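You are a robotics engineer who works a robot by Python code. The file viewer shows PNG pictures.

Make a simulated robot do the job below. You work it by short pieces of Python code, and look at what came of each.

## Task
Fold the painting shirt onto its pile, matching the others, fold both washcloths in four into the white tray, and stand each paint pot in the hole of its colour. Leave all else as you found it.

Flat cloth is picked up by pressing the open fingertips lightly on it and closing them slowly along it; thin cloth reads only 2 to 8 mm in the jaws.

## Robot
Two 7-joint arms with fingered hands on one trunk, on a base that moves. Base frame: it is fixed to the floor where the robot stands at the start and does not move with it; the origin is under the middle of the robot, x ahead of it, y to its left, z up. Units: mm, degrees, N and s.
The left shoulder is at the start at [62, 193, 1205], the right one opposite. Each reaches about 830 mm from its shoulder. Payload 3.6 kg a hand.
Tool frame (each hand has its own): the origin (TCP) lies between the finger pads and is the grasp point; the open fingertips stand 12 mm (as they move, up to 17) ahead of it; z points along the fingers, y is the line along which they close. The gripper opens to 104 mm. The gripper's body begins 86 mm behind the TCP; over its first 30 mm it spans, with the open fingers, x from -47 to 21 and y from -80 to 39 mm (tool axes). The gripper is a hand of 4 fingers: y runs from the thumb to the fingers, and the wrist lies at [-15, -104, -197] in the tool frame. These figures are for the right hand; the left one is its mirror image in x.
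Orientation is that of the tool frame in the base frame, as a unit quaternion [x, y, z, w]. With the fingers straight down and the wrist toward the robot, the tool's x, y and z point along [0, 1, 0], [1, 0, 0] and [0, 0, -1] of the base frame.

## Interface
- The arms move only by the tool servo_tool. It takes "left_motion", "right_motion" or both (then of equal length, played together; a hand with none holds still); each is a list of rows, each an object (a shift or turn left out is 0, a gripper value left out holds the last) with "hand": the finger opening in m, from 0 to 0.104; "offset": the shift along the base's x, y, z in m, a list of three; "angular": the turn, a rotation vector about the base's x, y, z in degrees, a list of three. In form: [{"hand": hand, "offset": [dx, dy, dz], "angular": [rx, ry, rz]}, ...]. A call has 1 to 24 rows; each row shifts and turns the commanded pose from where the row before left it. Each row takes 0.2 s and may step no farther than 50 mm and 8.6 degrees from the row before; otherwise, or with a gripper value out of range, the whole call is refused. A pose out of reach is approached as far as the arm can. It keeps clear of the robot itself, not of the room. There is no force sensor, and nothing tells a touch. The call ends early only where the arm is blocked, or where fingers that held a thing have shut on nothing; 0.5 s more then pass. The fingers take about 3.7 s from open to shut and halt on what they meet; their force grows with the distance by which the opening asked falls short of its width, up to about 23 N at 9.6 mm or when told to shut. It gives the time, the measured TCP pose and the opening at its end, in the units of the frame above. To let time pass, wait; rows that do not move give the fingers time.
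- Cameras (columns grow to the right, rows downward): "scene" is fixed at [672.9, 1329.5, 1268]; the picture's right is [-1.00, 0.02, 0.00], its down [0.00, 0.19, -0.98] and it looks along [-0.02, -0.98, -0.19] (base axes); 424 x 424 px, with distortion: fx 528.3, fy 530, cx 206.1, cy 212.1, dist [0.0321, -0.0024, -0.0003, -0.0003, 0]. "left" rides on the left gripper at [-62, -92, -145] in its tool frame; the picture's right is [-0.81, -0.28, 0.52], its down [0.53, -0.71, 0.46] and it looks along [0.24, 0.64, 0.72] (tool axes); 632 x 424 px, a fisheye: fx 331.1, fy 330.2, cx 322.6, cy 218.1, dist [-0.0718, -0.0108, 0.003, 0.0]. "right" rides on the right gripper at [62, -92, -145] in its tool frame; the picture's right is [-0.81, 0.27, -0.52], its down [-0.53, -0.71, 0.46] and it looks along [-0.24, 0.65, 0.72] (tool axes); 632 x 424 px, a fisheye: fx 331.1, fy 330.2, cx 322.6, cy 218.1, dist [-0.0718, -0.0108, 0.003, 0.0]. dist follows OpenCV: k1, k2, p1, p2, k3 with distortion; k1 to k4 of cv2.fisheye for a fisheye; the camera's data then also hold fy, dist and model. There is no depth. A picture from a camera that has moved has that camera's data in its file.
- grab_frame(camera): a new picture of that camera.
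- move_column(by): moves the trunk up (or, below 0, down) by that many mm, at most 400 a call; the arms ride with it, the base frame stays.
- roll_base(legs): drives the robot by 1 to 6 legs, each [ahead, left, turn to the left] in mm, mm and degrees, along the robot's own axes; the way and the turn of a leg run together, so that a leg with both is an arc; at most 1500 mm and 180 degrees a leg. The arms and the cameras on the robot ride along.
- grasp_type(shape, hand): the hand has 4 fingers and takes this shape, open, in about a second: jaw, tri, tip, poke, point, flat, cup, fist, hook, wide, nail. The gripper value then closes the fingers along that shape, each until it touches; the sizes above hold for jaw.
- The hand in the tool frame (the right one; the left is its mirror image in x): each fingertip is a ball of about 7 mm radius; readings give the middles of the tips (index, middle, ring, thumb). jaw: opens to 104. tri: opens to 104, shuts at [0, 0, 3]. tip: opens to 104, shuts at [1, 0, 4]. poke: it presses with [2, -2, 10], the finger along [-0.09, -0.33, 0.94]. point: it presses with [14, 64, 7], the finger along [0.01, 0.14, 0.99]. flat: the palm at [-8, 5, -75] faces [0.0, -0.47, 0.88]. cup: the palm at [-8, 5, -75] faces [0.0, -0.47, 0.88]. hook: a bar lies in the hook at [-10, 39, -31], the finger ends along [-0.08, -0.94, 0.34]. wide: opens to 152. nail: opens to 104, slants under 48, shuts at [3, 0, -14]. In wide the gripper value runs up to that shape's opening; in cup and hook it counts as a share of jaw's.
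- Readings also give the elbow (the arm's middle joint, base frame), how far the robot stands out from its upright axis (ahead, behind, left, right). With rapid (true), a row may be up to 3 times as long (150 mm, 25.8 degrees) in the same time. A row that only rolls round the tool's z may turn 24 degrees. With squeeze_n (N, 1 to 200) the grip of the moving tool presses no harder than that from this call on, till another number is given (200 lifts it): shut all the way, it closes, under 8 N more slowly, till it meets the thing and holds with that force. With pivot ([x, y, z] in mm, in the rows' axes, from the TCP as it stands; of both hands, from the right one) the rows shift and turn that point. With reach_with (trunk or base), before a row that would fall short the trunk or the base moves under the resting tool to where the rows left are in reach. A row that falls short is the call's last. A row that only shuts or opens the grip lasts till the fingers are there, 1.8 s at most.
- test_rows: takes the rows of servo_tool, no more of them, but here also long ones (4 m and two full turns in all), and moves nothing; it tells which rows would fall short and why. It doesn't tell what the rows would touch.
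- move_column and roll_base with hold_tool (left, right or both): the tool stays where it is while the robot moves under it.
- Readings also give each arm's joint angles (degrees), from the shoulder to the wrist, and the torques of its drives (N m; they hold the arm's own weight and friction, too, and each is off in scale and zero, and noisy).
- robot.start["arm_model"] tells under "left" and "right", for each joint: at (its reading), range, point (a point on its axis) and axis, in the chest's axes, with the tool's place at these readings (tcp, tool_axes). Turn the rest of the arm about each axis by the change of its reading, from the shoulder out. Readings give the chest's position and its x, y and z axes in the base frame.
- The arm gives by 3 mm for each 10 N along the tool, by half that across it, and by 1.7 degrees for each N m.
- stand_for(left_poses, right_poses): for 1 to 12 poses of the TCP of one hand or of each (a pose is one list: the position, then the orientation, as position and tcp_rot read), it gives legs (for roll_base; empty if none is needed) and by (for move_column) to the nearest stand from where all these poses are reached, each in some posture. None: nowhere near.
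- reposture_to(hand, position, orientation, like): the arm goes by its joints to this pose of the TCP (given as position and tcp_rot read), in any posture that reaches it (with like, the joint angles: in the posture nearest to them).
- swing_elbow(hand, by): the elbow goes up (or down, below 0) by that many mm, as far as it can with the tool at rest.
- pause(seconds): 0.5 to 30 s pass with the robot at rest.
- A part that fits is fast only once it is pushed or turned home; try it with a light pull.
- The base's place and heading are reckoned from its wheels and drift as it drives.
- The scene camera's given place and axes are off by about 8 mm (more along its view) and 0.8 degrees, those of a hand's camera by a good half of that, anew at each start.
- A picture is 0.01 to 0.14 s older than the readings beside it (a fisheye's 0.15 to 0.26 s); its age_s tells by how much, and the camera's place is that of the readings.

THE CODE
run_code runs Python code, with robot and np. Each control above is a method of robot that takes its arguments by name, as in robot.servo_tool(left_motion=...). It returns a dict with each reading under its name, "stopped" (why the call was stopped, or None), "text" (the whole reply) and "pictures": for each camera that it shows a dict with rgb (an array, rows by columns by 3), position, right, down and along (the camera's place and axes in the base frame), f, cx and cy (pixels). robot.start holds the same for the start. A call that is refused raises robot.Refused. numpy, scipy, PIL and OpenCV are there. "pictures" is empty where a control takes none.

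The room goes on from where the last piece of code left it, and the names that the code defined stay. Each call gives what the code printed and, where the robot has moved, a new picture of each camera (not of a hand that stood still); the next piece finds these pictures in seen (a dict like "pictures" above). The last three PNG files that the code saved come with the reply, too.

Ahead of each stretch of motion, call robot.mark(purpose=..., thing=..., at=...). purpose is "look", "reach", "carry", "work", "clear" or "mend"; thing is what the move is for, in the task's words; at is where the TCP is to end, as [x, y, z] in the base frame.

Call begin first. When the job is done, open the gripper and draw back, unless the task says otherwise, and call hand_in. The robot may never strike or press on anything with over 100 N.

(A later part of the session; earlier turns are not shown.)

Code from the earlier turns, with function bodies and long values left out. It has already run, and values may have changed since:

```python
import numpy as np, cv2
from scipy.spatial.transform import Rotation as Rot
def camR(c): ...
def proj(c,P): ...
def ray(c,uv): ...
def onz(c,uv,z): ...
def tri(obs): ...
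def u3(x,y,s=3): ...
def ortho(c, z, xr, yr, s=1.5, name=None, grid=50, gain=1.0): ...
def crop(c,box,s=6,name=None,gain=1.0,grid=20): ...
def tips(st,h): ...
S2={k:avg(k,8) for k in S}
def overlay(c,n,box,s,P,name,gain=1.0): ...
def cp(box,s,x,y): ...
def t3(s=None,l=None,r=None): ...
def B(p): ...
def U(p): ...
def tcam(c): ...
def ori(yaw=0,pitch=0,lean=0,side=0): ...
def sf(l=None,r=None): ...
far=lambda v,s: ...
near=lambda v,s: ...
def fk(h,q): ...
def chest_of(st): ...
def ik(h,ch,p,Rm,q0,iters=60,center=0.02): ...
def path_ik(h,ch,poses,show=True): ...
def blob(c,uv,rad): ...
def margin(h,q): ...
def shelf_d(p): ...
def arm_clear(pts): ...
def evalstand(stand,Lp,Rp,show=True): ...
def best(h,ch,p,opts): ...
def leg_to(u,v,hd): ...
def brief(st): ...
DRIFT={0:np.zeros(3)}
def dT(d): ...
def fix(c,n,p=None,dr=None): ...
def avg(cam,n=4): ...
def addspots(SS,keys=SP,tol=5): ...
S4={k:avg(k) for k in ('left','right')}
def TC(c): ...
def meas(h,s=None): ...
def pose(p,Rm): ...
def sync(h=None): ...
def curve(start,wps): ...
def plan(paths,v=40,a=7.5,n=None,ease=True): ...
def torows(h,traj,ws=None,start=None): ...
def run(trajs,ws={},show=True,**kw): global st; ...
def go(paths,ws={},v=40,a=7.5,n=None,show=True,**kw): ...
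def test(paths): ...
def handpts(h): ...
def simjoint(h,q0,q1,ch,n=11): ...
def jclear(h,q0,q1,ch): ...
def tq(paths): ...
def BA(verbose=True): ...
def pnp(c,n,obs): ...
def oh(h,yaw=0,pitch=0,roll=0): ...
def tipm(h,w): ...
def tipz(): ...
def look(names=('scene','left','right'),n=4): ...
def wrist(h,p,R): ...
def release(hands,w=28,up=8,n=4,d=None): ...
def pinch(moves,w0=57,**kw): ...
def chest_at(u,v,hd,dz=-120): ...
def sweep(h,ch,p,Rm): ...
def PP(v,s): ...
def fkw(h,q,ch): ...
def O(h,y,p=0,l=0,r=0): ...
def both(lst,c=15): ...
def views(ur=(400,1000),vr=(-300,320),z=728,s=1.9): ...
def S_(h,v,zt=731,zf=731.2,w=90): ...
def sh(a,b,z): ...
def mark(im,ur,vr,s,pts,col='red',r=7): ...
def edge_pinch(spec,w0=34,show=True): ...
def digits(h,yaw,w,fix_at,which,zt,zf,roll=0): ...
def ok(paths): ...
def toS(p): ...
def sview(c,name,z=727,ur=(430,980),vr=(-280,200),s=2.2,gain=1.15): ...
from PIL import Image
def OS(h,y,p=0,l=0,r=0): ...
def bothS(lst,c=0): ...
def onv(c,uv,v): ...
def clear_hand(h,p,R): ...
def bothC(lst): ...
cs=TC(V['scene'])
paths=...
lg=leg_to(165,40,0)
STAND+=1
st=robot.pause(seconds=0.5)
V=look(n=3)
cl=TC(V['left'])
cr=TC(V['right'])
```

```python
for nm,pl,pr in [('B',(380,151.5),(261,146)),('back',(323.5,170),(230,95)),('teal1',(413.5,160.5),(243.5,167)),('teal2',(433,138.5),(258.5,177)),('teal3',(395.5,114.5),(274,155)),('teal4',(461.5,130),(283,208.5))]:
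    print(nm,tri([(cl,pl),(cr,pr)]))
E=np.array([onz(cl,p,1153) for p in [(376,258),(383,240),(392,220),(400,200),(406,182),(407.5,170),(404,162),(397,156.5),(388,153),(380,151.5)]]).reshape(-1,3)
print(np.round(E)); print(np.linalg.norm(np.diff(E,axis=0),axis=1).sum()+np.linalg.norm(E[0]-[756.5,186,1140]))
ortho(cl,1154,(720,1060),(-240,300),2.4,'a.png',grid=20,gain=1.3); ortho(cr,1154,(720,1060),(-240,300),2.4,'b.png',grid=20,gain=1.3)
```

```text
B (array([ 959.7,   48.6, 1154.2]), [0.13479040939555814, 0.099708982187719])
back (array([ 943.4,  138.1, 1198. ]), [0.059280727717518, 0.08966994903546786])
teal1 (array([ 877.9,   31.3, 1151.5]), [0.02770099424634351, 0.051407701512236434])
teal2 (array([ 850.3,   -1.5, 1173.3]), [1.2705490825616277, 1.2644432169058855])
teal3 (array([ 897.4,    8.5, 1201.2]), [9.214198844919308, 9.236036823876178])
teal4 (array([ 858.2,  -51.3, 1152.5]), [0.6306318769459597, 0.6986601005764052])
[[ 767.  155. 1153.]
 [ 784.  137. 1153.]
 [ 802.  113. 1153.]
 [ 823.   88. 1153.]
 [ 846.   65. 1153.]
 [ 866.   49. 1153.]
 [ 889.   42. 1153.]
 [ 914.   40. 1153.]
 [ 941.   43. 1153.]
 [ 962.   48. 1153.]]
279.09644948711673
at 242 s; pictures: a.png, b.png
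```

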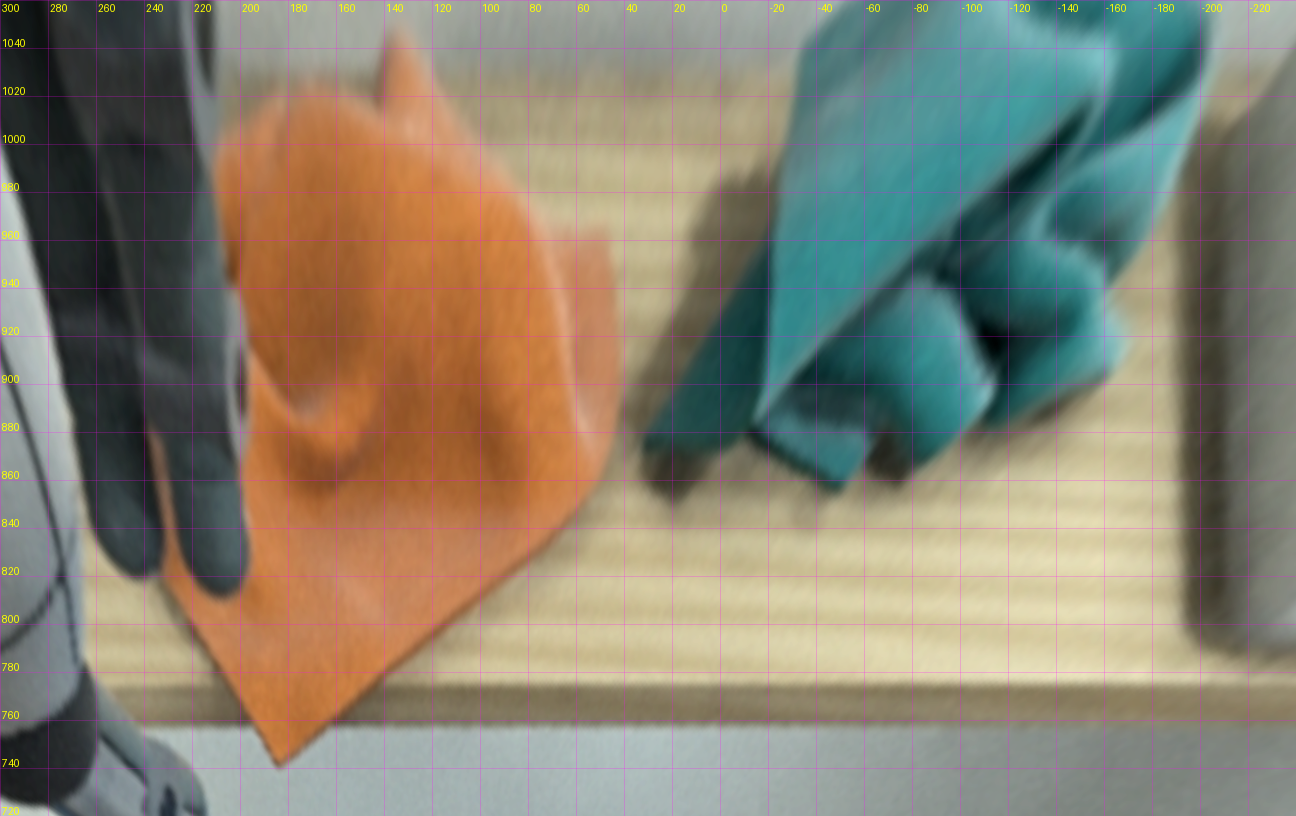

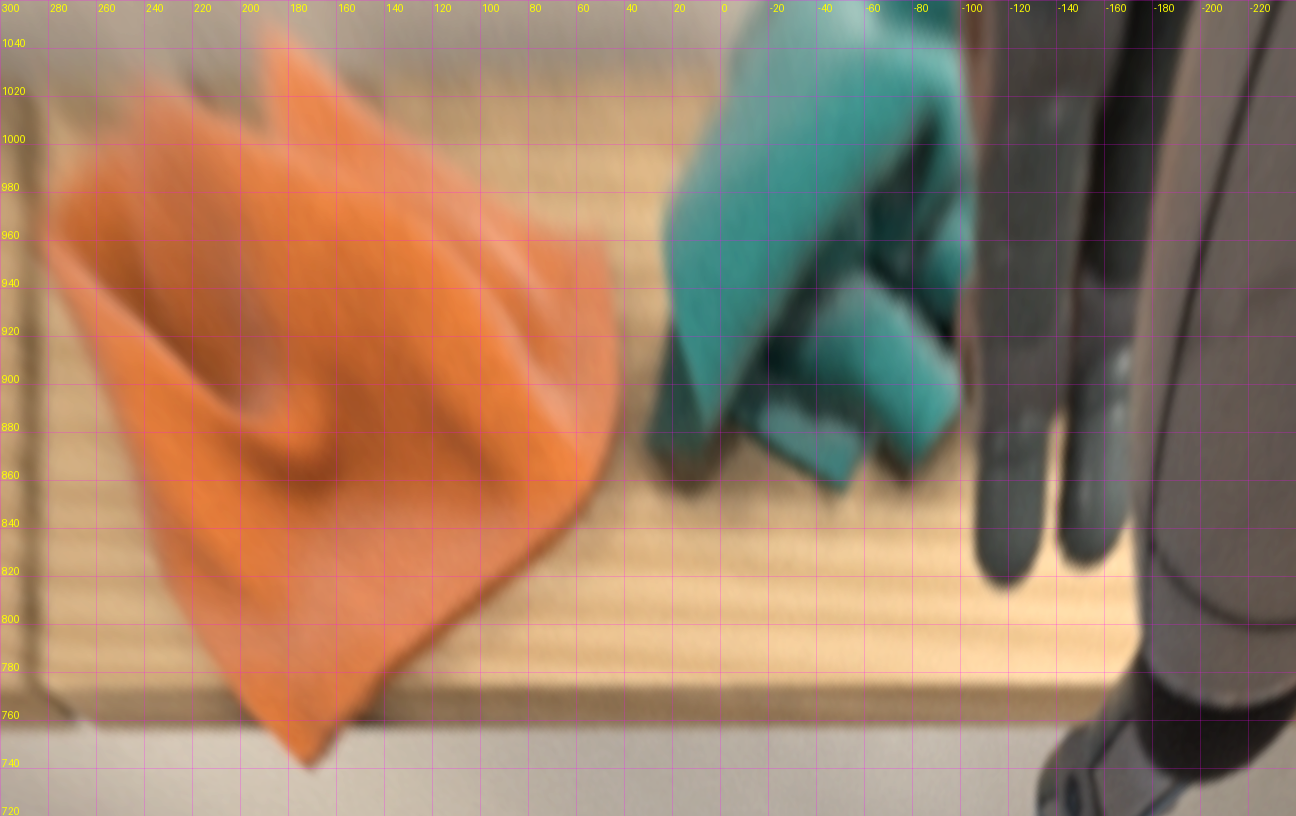

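```python
cs=TC(V['scene'])
print('joint corner',tri([(cr,(96,90.7)),(cs,(163.9,169))]))
print('tip3',tri([(cl,(363,287)),(cr,(115,130.5)),(cs,(173.7,166.3))]))
print('edge cross',tri([(cl,(372.5,265.5)),(cr,(131.5,134))]))
def RX(a): return Rot.from_euler('x',a,degrees=True).as_matrix()
def atF(h,F,w,R_): return (np.array(F,float)-R_@np.array([0,(w+15)/2,4.]),R_)
pA=atF('left',(791,184,1167),42,oh('left',0,58,0)); print(pA[0])
print(evalstand((162,39,0,-10),[pA,((700,160,1290),oh('left',-5,20)),((600,130,1250),oh('left',-10,5))],[((590,-130,1000),RX(50)@oh('right',10,5)),((600,60,990),RX(60)@oh('right',10,5)),((600,-130,1100),RX(15)@oh('right',10,5))]))
```

```text
joint corner (array([ 779.1,  284.9, 1147.8]), [1.9873972483770606, 1.7654816765841719])
tip3 (array([ 754.5,  185.2, 1141.7]), [0.6819307866640131, 0.6277668254095116, 0.28843105861032553])
edge cross (array([ 769.6,  163.7, 1144.8]), [0.04160864755577926, 0.01799059988312612])
[ 772.5  184.  1145. ]
   left [ 772.5  184.  1145. ] m 18 [ 51.  -3.  -5. 126.  -7. -56.   3.] elb [384. 214. 924.] ez 924..1335 shelf 232
   left (700, 160, 1290) m 27 [141.  44. -73. 109.  69. -88.  58.] elb [ 443.  428. 1306.] ez 1206..1378 shelf 367
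   left (600, 130, 1250) m 22 [147.  44. -76. 118.  89. -93.  65.] elb [ 430.  429. 1329.] ez 1264..1387 shelf 395
   right (590, -130, 1000) m 13 [ 132.   89. -129.  131.   80.   -6.   50.] elb [ 256. -465. 1185.] ez 891..1186 shelf 311
   right (600, 60, 990) m 11 [ 106.   53. -112.  133.  -22.  -36.  160.] elb [ 430. -388. 1150.] ez 882..1173 shelf 309
   right (600, -130, 1100) m 7 [ 158.   75. -119.  137.   76.  -55.   65.] elb [ 314. -448. 1257.] ez 1013..1274 shelf 323
6.96957639136707
at 242 s; pictures: none, as the robot has not moved
```

```python
robot.mark(purpose='reach',thing='orange washcloth',at=B(pA[0]).tolist())
RA=oh('left',0,58,0)
paths={'left':[((690,183,1205),oh('left',-4,42,0)),(pA[0]+[-48,0,3],RA),(pA[0]+[-30,0,-1],RA)],
       'right':[((640,-125,1190),RX(12)@oh('right',12,14)),((645,-150,1090),RX(34)@oh('right',10,8)),((645,-160,1030),RX(48)@oh('right',10,5))]}
ok(paths)
st=go(paths,{'left':42,'right':42},v=36)
st=robot.pause(seconds=0.5)
V=look(n=2)
crop(V['scene'],(140,120,260,200),10,'a.png',gain=1.5,grid=10)
crop(V['left'],(220,150,460,370),5,'b.png',gain=1.3,grid=10)
```

```text
left err [ 0.4 -0.8  0.6] 0.2 deg
right err [ 0.1 -0.4  0.2] 0.4 deg
t 244.5 stopped None base [162.  40.] 0.1 chest [ 206.   38. 1202.]
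left tcp [ 743.   182.5 1144.6] w 40.5 q [ 85.  52. -62. 132. -14. -73.  76.] elb [ 416.  459. 1094.] tq [11.15, 3.49, 6.55, 1.84]
     tips [[-5.5, 28.2, 3.7], [10.7, 27.5, 4.1], [27.9, 28.4, -0.4], [0.3, -29.6, 3.6]]
right tcp [ 645.3 -161.2 1030.2] w 41.2 q [ 53.  81. -34. 119. 103. -24.  27.] elb [ 274. -460. 1146.] tq [7.86, 8.88, 8.02, 0.81]
     tips [[5.2, 28.0, 3.8], [-10.5, 29.7, 4.3], [-27.7, 29.0, -0.7], [0.3, -28.5, 3.6]]
NOTE ["left joints allow a turn about the tool's z of: [300.0, -120.0]", "right joints allow a turn about the tool's z of: [0.0, 0.0]"]
at 245 s; pictures: scene, right, left, a.png, b.png
```

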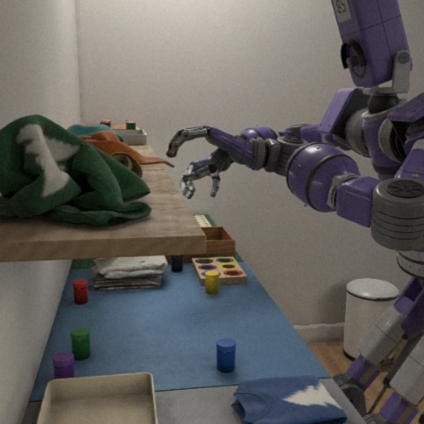

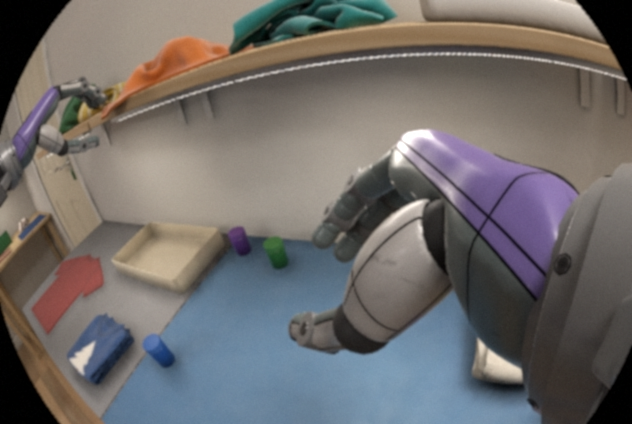

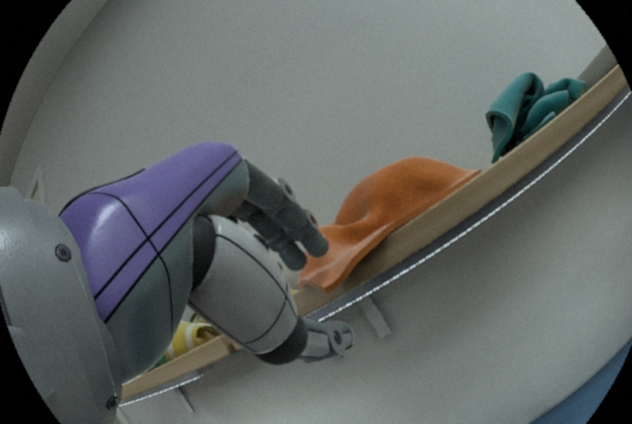

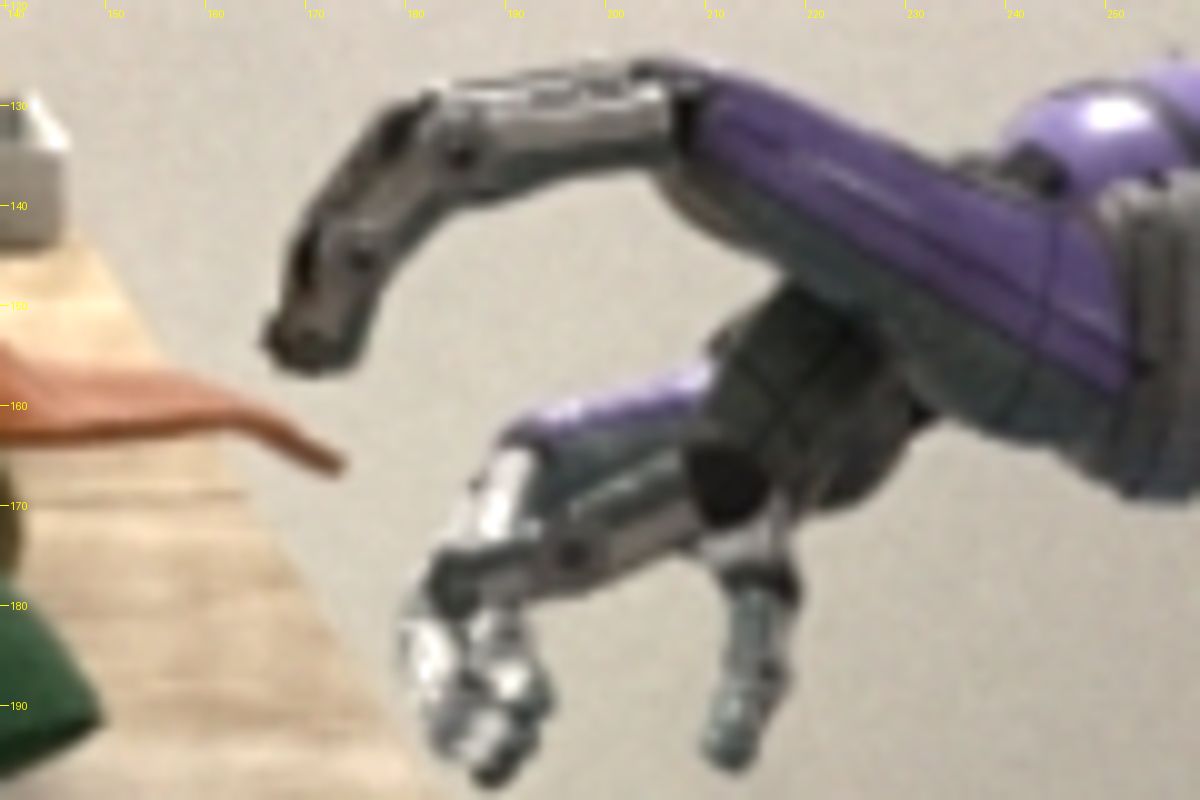

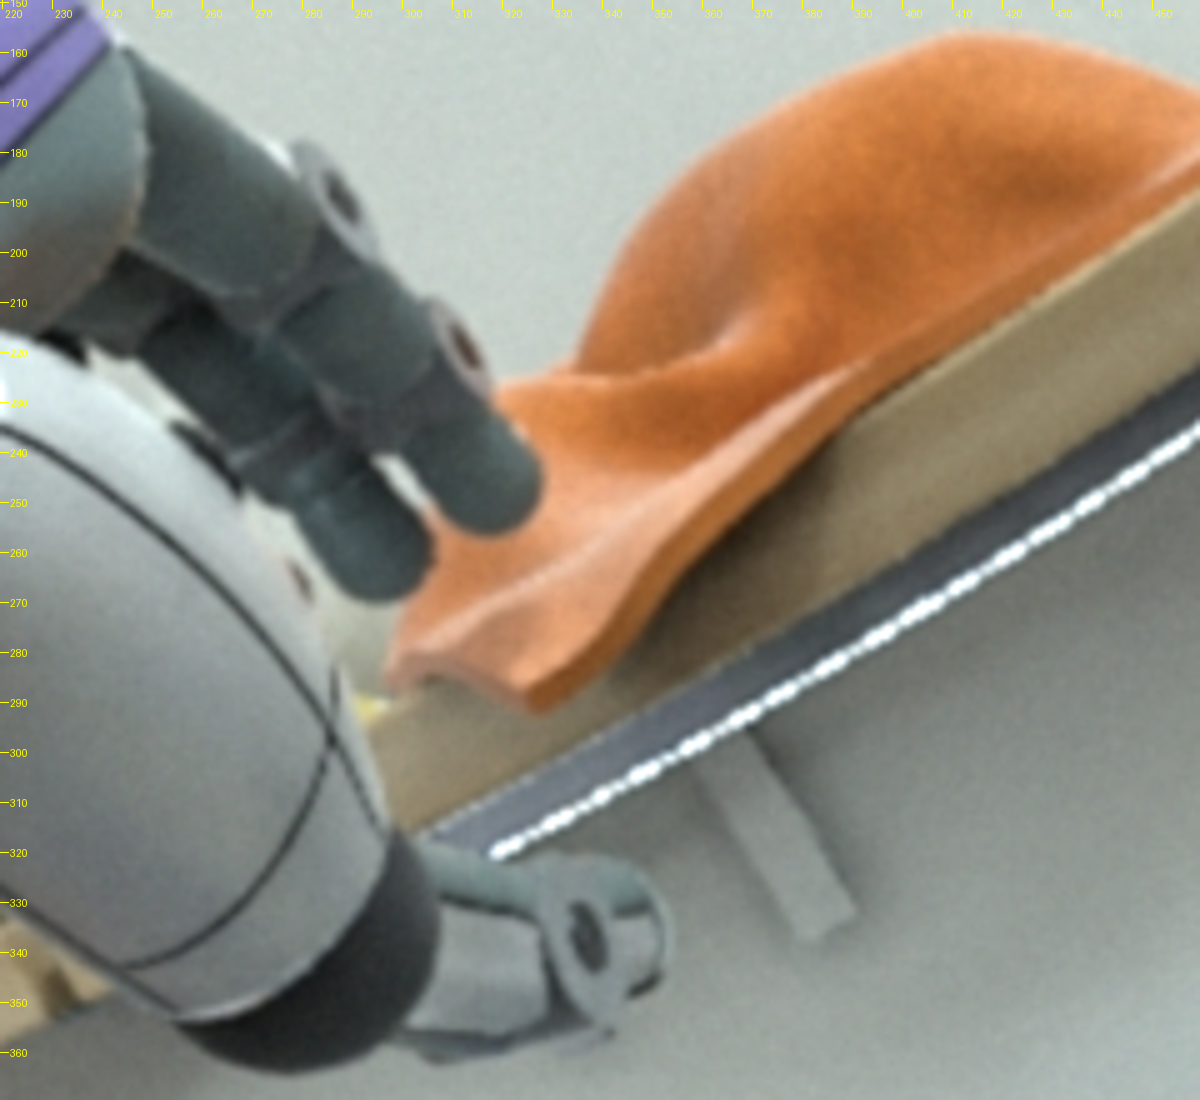

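```python
seq=[((775,1166),58,42),((789,1163),58,42),((790,1159.5),56,37),((790,1159),51,32),((789,1159),44,25),((787,1159.5),37,18),((785,1160),30,12),((784,1160.5),25,0),((783,1161),23,0),((783,1161),23,0)]
tr={'left':[atF('left',(F[0],183,F[1]),max(w,4),oh('left',0,pt,0)) for F,pt,w in seq]}
for (p,R_),(F,pt,w) in zip(tr['left'],seq): print(np.round(p+R_@np.array([0,-(max(w,4)+15)/2,3]),1))
print(robot.test_rows(left_motion=torows('left',tr['left']))['text'][:200])
st=run(tr,{'left':[s[2] for s in seq]})
V=look(('left',),n=2)
crop(V['left'],(220,150,460,370),5,'b.png',gain=1.3,grid=10)
```

```text
[ 743.9  183.  1118.2]
[ 757.9  183.  1115.2]
[ 760.1  183.  1116.9]
[ 759.6  183.  1123.1]
[ 759.5  183.  1131.9]
[ 760.   183.  1140.4]
[ 761.1  183.  1147.4]
[ 766.4  183.  1153.4]
[ 765.1  183.  1154.5]
[ 765.1  183.  1154.5]
every row is in reach
left fingertips at the last pose, as now bent (base frame): [[767.0, 288.0, 1168.0], [765.0, 305.0, 1169.0], [761.0, 322.0, 1173.0], [714.0, 286.0, 1147.0]]
left err [-0.5 -0.4  1.4] 0.3 deg
t 247.5 stopped None base [162.  40.] 0.1 chest [ 206.   38. 1202.]
left tcp [ 772.2  181.8 1162.4] w 0.0 q [106.  41. -56. 110.  39. -87.  55.] elb [ 475.  419. 1166.] tq [13.77, 1.45, 5.83, 0.63]
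     tips [[-7.2, 4.8, 5.1], [10.9, 6.1, 4.7], [28.2, 1.6, 1.4], [-1.0, -11.5, 4.0]]
right tcp [ 645.1 -161.1 1030.3] w 41.2 q [ 53.  81. -34. 119. 103. -24.  28.] elb [ 274. -460. 1146.] tq [7.32, 8.92, 8.26, 0.54]
     tips [[5.2, 28.0, 3.8], [-10.5, 29.7, 4.3], [-27.7, 29.0, -0.7], [0.3, -28.5, 3.6]]
NOTE ["left joints allow a turn about the tool's z of: [160.0, -150.0]"]
at 248 s; pictures: scene, left, b.png
```

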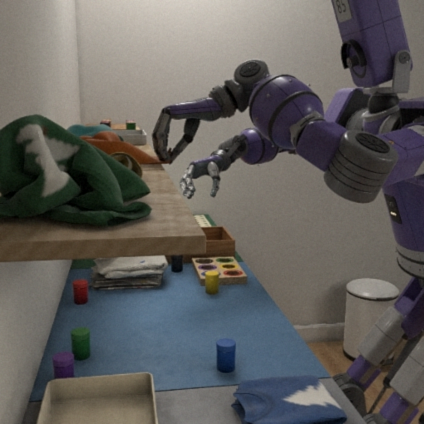

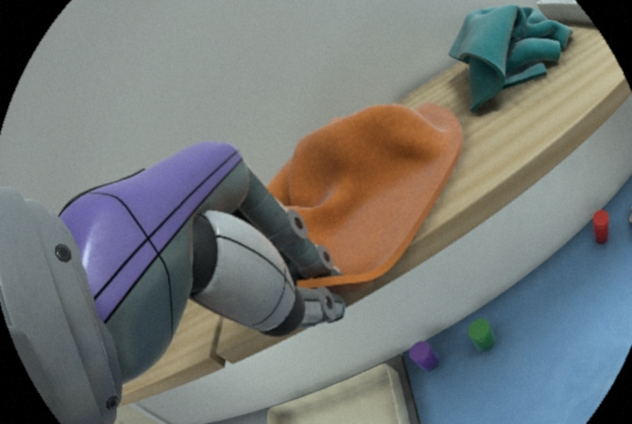

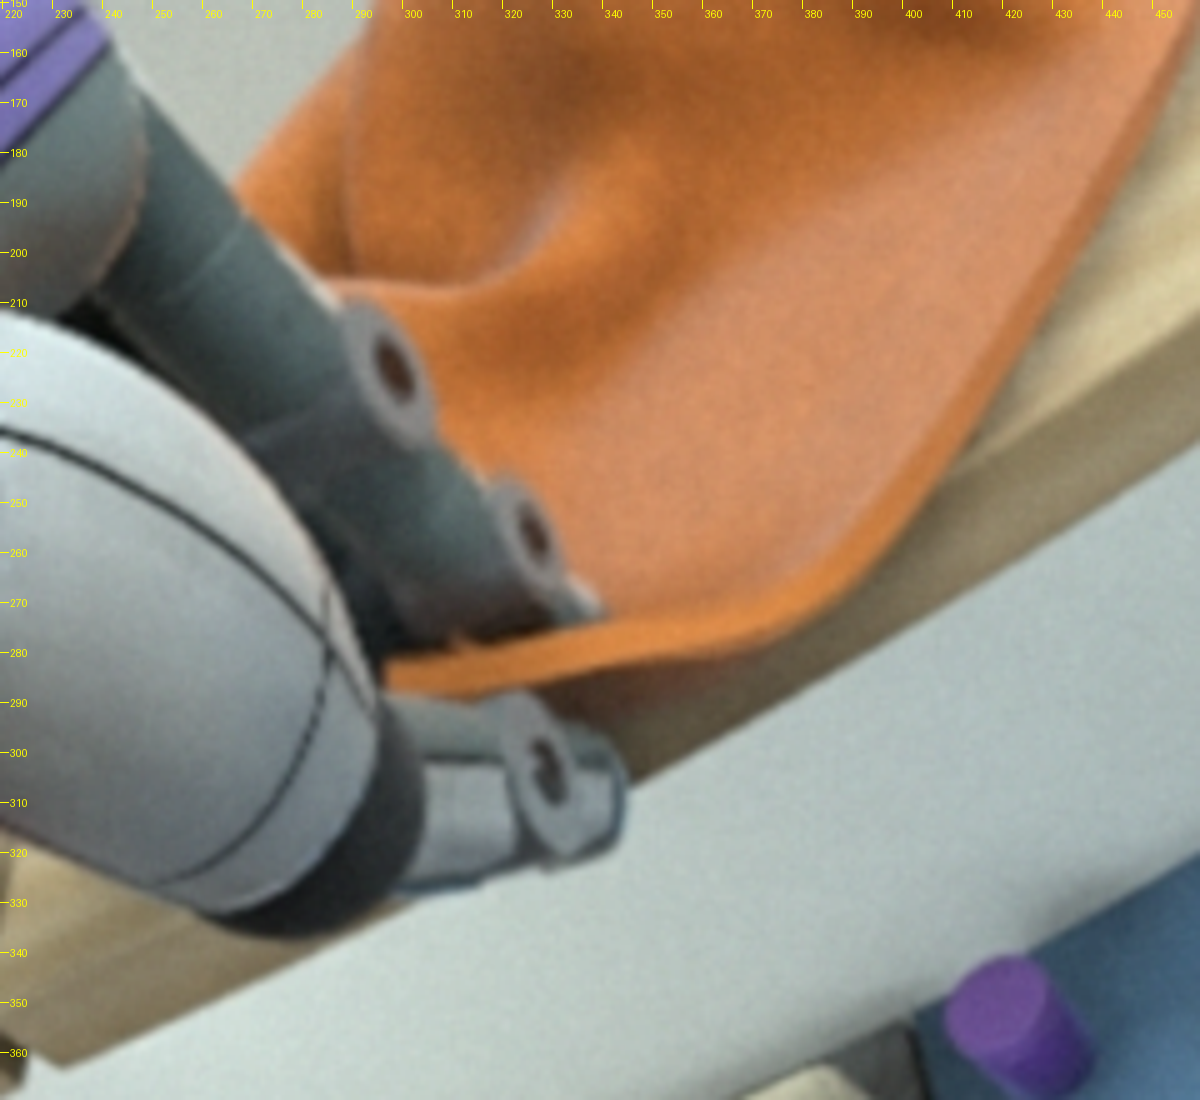

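```python
robot.mark(purpose='carry',thing='orange washcloth',at=B((640,150,1290)).tolist())
paths={'left':[((762,182,1195),oh('left',0,22)),((735,176,1270),oh('left',-3,17)),((705,168,1330),oh('left',-6,14))]}
ok(paths)
st=go(paths,v=30)
```

```text
left err [ 0.2 -0.9  0.7] 0.2 deg
t 250.1 stopped None base [162.  40.] 0.1 chest [ 207.   38. 1202.]
left tcp [ 705.3  166.3 1330.7] w 0.0 q [ 133.   33.  -52.   94.   65. -104.   44.] elb [ 481.  382. 1289.] tq [13.75, -0.8, 5.42, -0.73]
     tips [[-8.3, 2.6, 4.3], [11.3, 4.4, 5.3], [27.6, -0.2, -0.1], [-1.3, -10.2, 3.5]]
right tcp [ 645.4 -161.2 1030.1] w 41.2 q [ 53.  81. -34. 119. 103. -24.  27.] elb [ 274. -460. 1146.] tq [7.31, 8.91, 8.22, 0.63]
     tips [[5.2, 28.0, 3.8], [-10.5, 29.7, 4.3], [-27.7, 29.0, -0.7], [0.3, -28.5, 3.6]]
NOTE ["left joints allow a turn about the tool's z of: [100.0, -100.0]"]
at 250 s; pictures: scene, left
```

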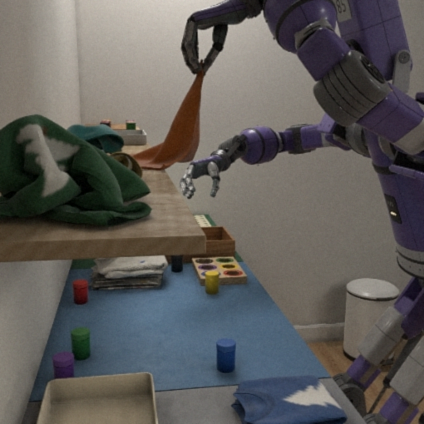

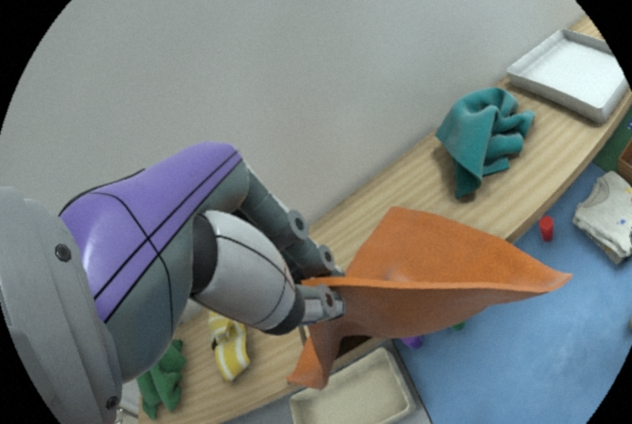

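```python
st=robot.pause(seconds=0.5)
V=look(n=2); brief(st)
crop(V['scene'],(100,40,260,240),6,'a.png',gain=1.5,grid=10)
Image.fromarray(V['left']['rgb']).resize((1264,848)).save('b.png'); Image.fromarray(V['right']['rgb']).resize((1264,848)).save('c.png')
```

```text
t 251.8 stopped None base [162.  39.] 0.1 chest [ 207.   38. 1202.]
left tcp [ 705.2  166.4 1330.5] w 0.0 q [ 133.   33.  -52.   94.   65. -104.   44.] elb [ 481.  382. 1288.] tq [14.1, -0.62, 5.26, -0.82]
     tips [[-8.3, 2.6, 4.3], [11.3, 4.4, 5.3], [27.6, -0.2, -0.1], [-1.3, -10.2, 3.5]]
right tcp [ 645.2 -161.1 1030.2] w 41.2 q [ 53.  81. -34. 119. 103. -24.  27.] elb [ 274. -460. 1147.] tq [7.45, 8.99, 8.13, 0.52]
     tips [[5.2, 28.0, 3.8], [-10.5, 29.7, 4.3], [-27.7, 29.0, -0.7], [0.3, -28.5, 3.6]]
at 252 s; pictures: scene, a.png, b.png, c.png
```

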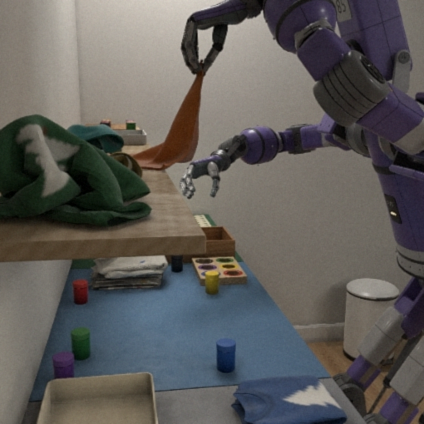

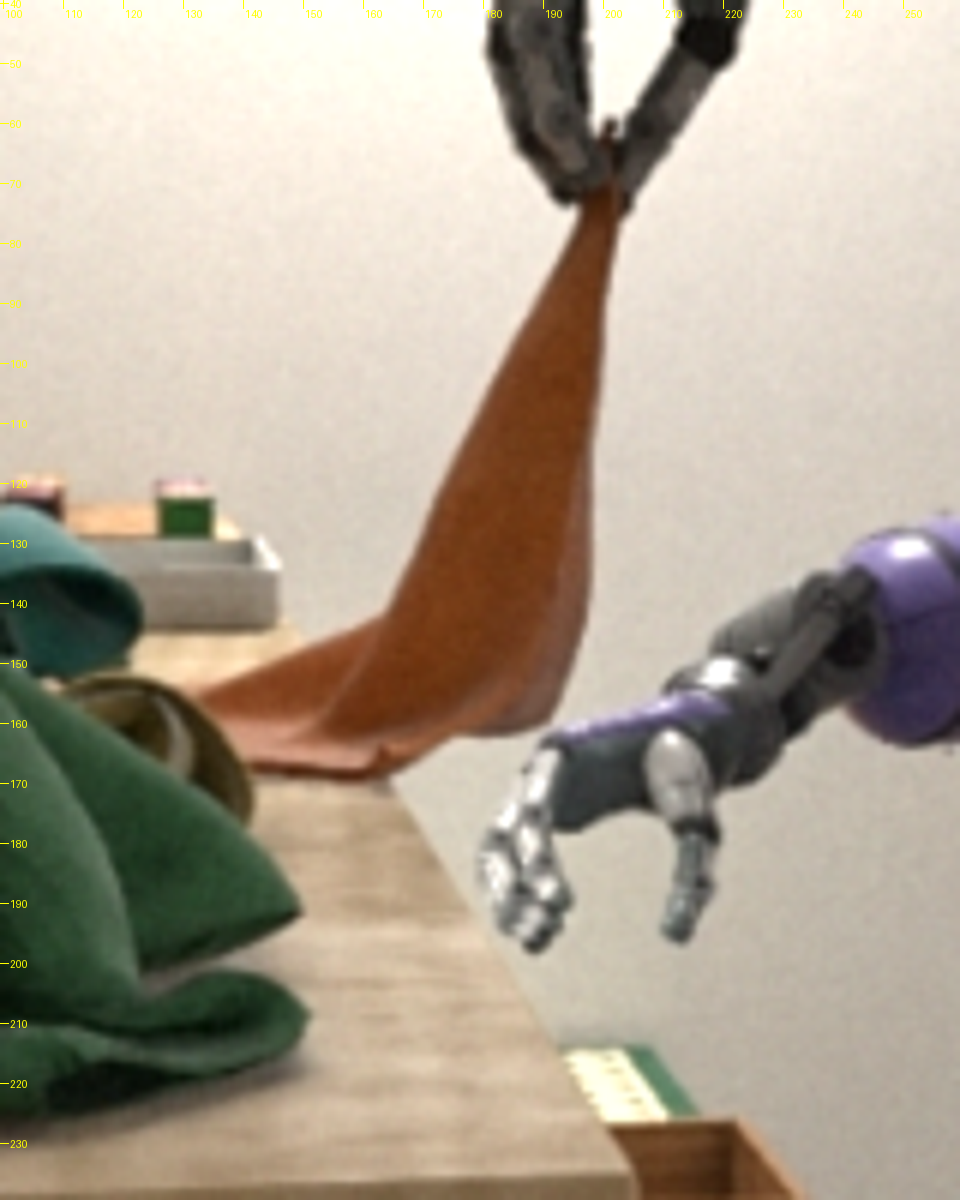

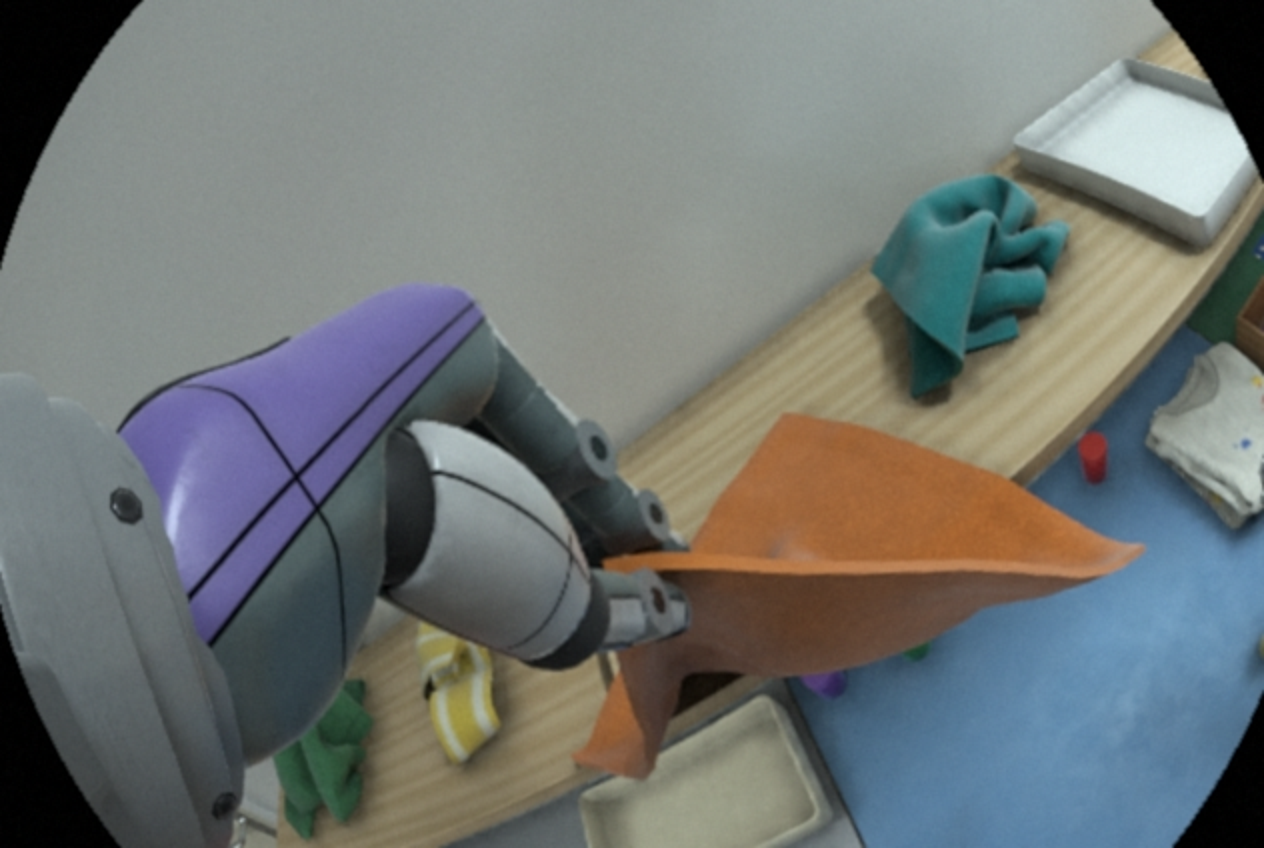

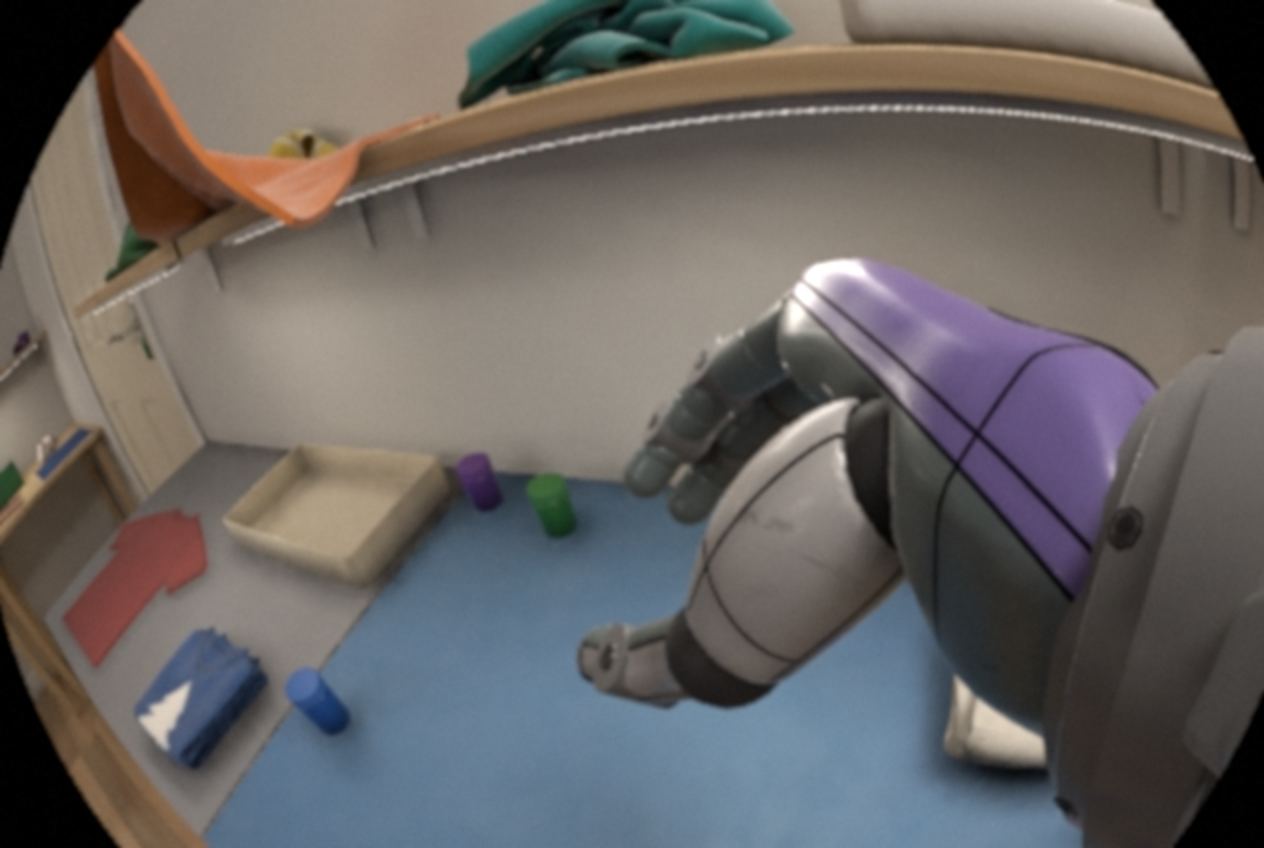

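```python
cl=TC(V['left']); cr=TC(V['right']); cs=TC(V['scene'])
crop(V['right'],(40,10,230,130),7,'a.png',gain=1.4,grid=10); crop(V['left'],(440,200,590,340),8,'b.png',gain=1.4,grid=10)
print('B',tri([(cl,(572,273)),(cr,(147,111.5))]))
print('D',tri([(cl,(392,206.5)),(cr,(219,57.5))]))
print('C',tri([(cl,(287,380.5)),(cs,(163,164))]))
def curve3(c1,P1,c2,P2):
    """match the points P1 (camera c1) to the polyline P2 (camera c2) by the epipolar condition"""
    P2=np.array(P2,float); t=np.linspace(0,len(P2)-1,300); Q=np.c_[np.interp(t,range(len(P2)),P2[:,0]),np.interp(t,range(len(P2)),P2[:,1])]
    D2=np.array([np.ravel(ray(c2,q)) for q in Q]); b=c2['position']-c1['position']; out=[]
    for p in P1:
        n=np.cross(b,np.ravel(ray(c1,p))); n/=np.linalg.norm(n); i=np.argmin(abs(D2@n)); out.append(tri([(c1,p),(c2,Q[i])])[0])
    return np.array(out)
print(np.round(curve3(cl,[(560,279),(545,283),(520,284.5),(480,285),(440,284)],cr,[(147,111),(130,102),(110,87),(95,68),(78,40),(60,15)])))
print(np.round(curve3(cl,[(560,271),(540,261),(520,248),(500,237)],cr,[(147,111.5),(158,109),(168,100),(176,87),(180,73),(195,66)])))
```

```text
B (array([ 694.6,  -10. , 1133.9]), [0.13230515478055985, 0.19021277063781494])
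D (array([ 939.8,  103.5, 1155.4]), [0.1607095279412069, 0.1360178557331982])
C (array([ 783.1,  324.4, 1161.9]), [2.541316547807405, 1.9186270115880664])
[[ 678.   26. 1193.]
 [ 685.   38. 1194.]
 [ 692.   61. 1213.]
 [ 700.   90. 1242.]
 [ 702.  114. 1273.]]
[[ 709.   -2. 1131.]
 [ 736.    7. 1133.]
 [ 761.   17. 1144.]
 [ 784.   28. 1154.]]
at 252 s; pictures: a.png, b.png
```

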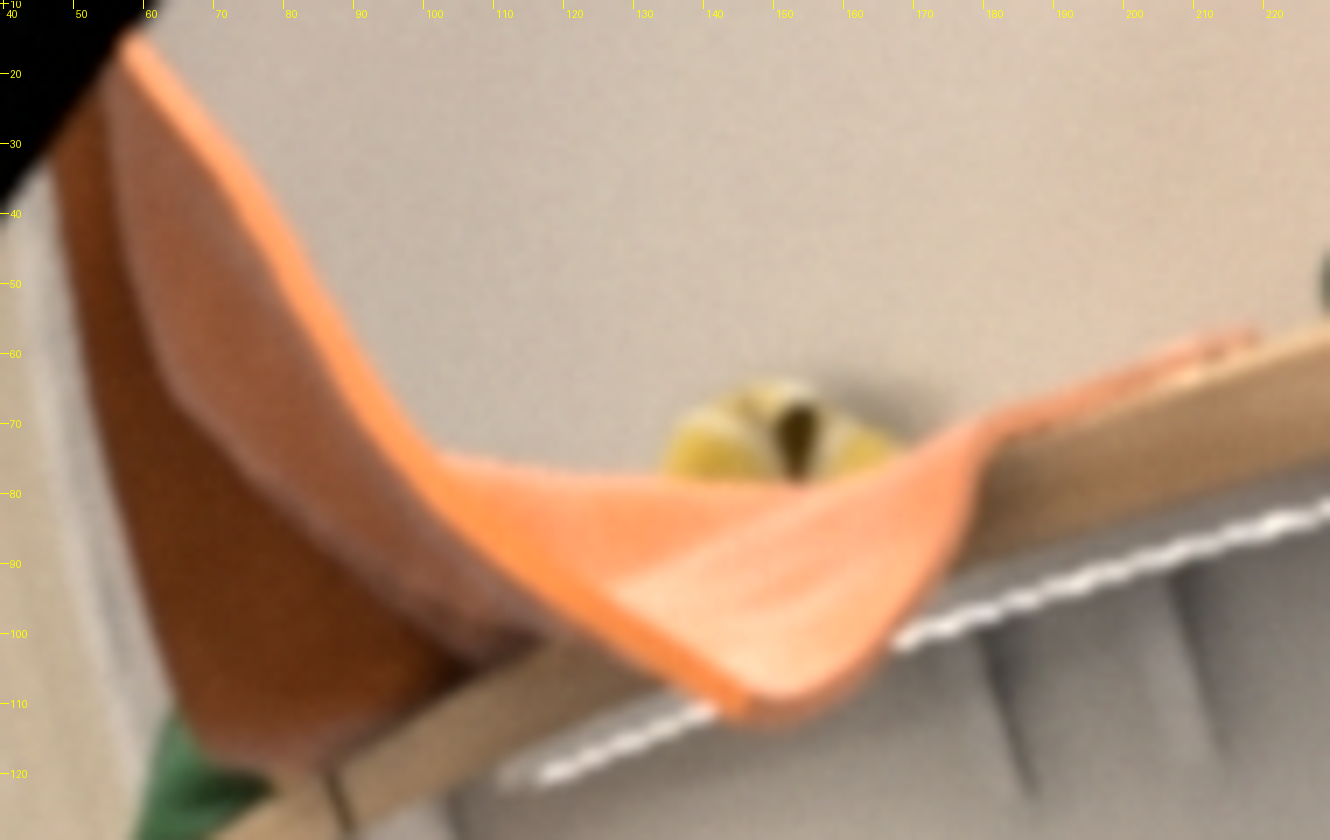

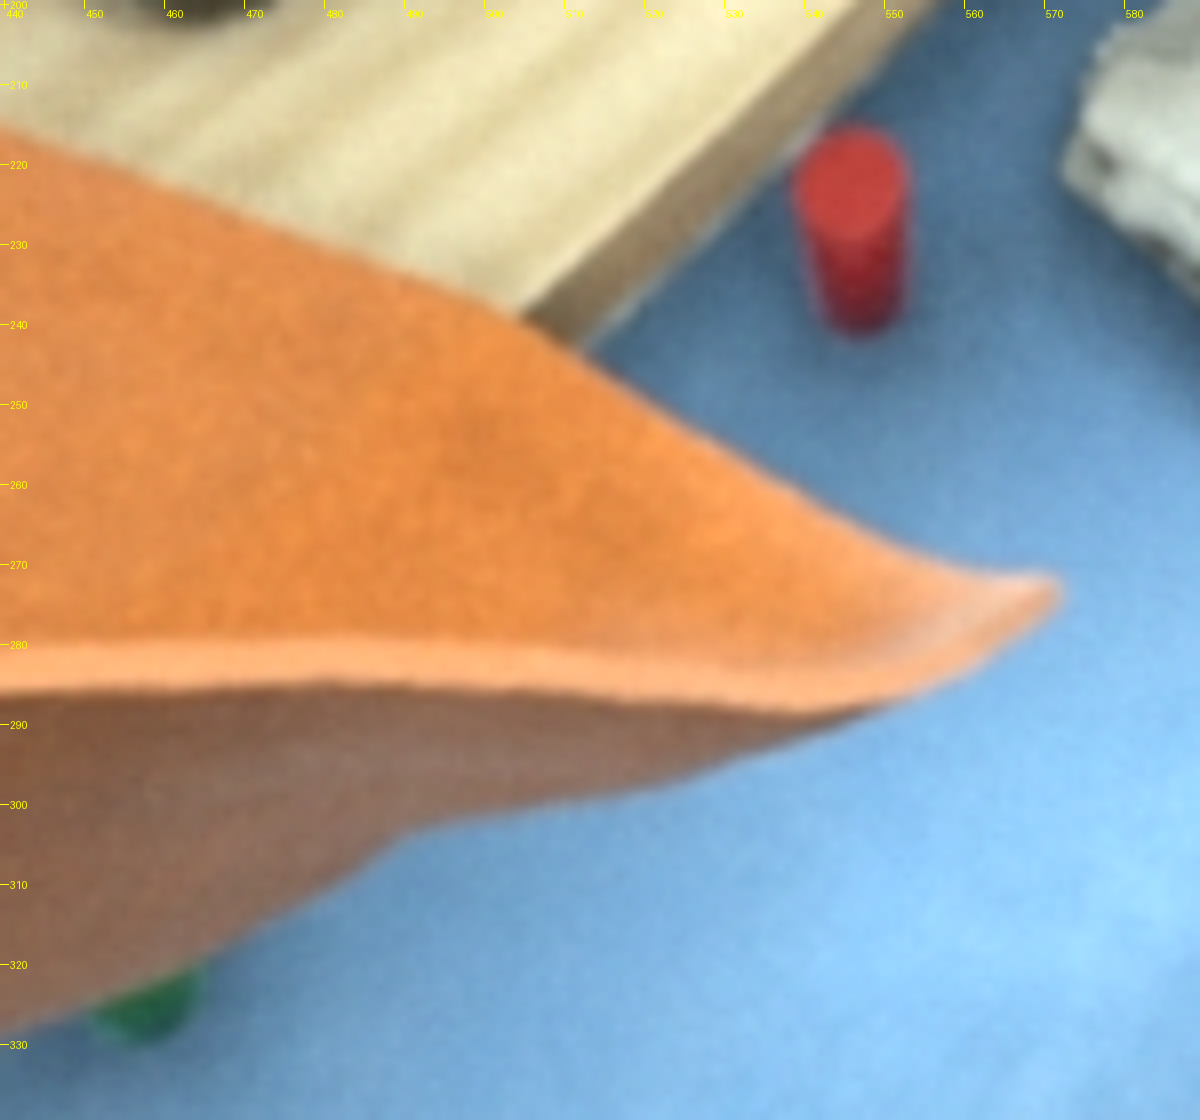

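```python
def frame(z,y):
    z=np.array(z,float); z/=np.linalg.norm(z); y=np.array(y,float); y-=z*(y@z); y/=np.linalg.norm(y); return np.c_[np.cross(y,z),y,z]
Bc=np.array([694.6,-10,1134]); eA=np.array([-.1,.72,.68]); eD=np.array([.93,.37,0])
pB=Bc+20*eA+19*eD
for z in [(.93,.37,0),(.88,.42,-.2),(.85,.4,-.35)]:
    RB=frame(z,(.3,-.5,.8)); print(np.round(RB,2).tolist())
    paths={'right':[(pB-RB[:,2]*62+[0,-25,-8],RB),(pB-RB[:,2]*45,RB)]}
    print(tq(paths), evalstand((162,39,0,-10),[],[(pB,RB)]))
```

```text
[[-0.3, 0.22, 0.93], [0.75, -0.54, 0.37], [0.58, 0.81, 0.0]]
   right [ 710.3   11.4 1147.6] m 22 [ 91.  34. -92. 122. -55. -92. 134.] elb [ 476. -303. 1079.] ez 890..1217 shelf 283
['every row is in reach'] 22.47874223600084
[[-0.24, 0.4, 0.88], [0.78, -0.46, 0.42], [0.58, 0.79, -0.2]]
   right [ 710.3   11.4 1147.6] m 15 [ 120.   34. -116.  129.  -29.  -99.  146.] elb [ 500. -305. 1201.] ez 894..1305 shelf 283
['right hand would fall short: row 1 (row 1: joint 4 at its end (1 is at the shoulder); short by 66.0 mm and 23.0 degrees; another posture of the arm re'] 15.153496154299972
[[-0.15, 0.51, 0.85], [0.81, -0.43, 0.4], [0.56, 0.75, -0.35]]
   right [ 710.3   11.4 1147.6] m 12 [ 139.   27. -129.  132.   -7.  -99.  158.] elb [ 498. -274. 1293.] ez 902..1328 shelf 289
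['right hand would fall short: row 1, 2 (row 1: joint 4 at its end (1 is at the shoulder); short by 76.0 mm and 22.0 degrees; another posture of the arm'] 12.088783412896504
at 252 s; pictures: scene
```

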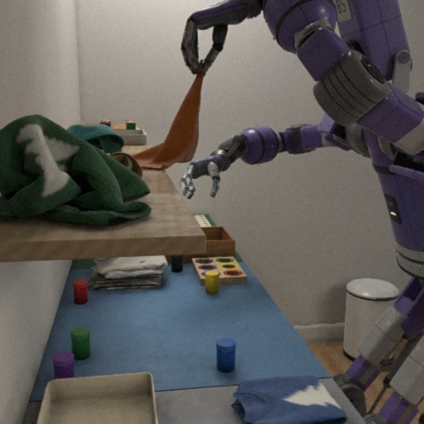

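```python
RB=frame((.93,.37,0),(.3,-.5,.8))
robot.mark(purpose='reach',thing='orange washcloth',at=B(pB).tolist())
paths={'right':[(pB-RB[:,2]*62+[0,-40,-14],RB),(pB-RB[:,2]*48,RB)]}
ok(paths)
st=go(paths,{'right':38},v=36)
st=robot.pause(seconds=0.5)
V=look(n=2)
crop(V['right'],(150,130,450,380),4,'a.png',gain=1.3,grid=10)
crop(V['left'],(440,200,632,400),6,'b.png',gain=1.4,grid=10)
crop(V['scene'],(150,110,260,200),10,'c.png',gain=1.5,grid=10)
```

```text
right err [-0.5 -1.3 -0.1] 0.2 deg
t 255.5 stopped None base [162.  40.] 0.1 chest [ 207.   38. 1202.]
left tcp [ 705.2  166.4 1330.5] w 0.0 q [ 133.   33.  -52.   94.   65. -104.   44.] elb [ 482.  382. 1288.] tq [14.24, -0.4, 5.3, -0.83]
     tips [[-8.3, 2.6, 4.3], [11.3, 4.4, 5.3], [27.6, -0.2, -0.1], [-1.3, -10.2, 3.5]]
right tcp [ 665.3   -8.4 1147.5] w 39.0 q [ 34.  11. -34. 131. -72. -40. 104.] elb [ 290. -199.  890.] tq [6.36, -1.08, 2.21, 4.44]
     tips [[5.7, 26.3, 4.7], [-11.0, 26.0, 3.4], [-27.8, 26.6, 0.7], [0.5, -27.5, 2.4]]
NOTE ["right joints allow a turn about the tool's z of: [50.0, -160.0]"]
at 256 s; pictures: scene, right, a.png, b.png, c.png
```

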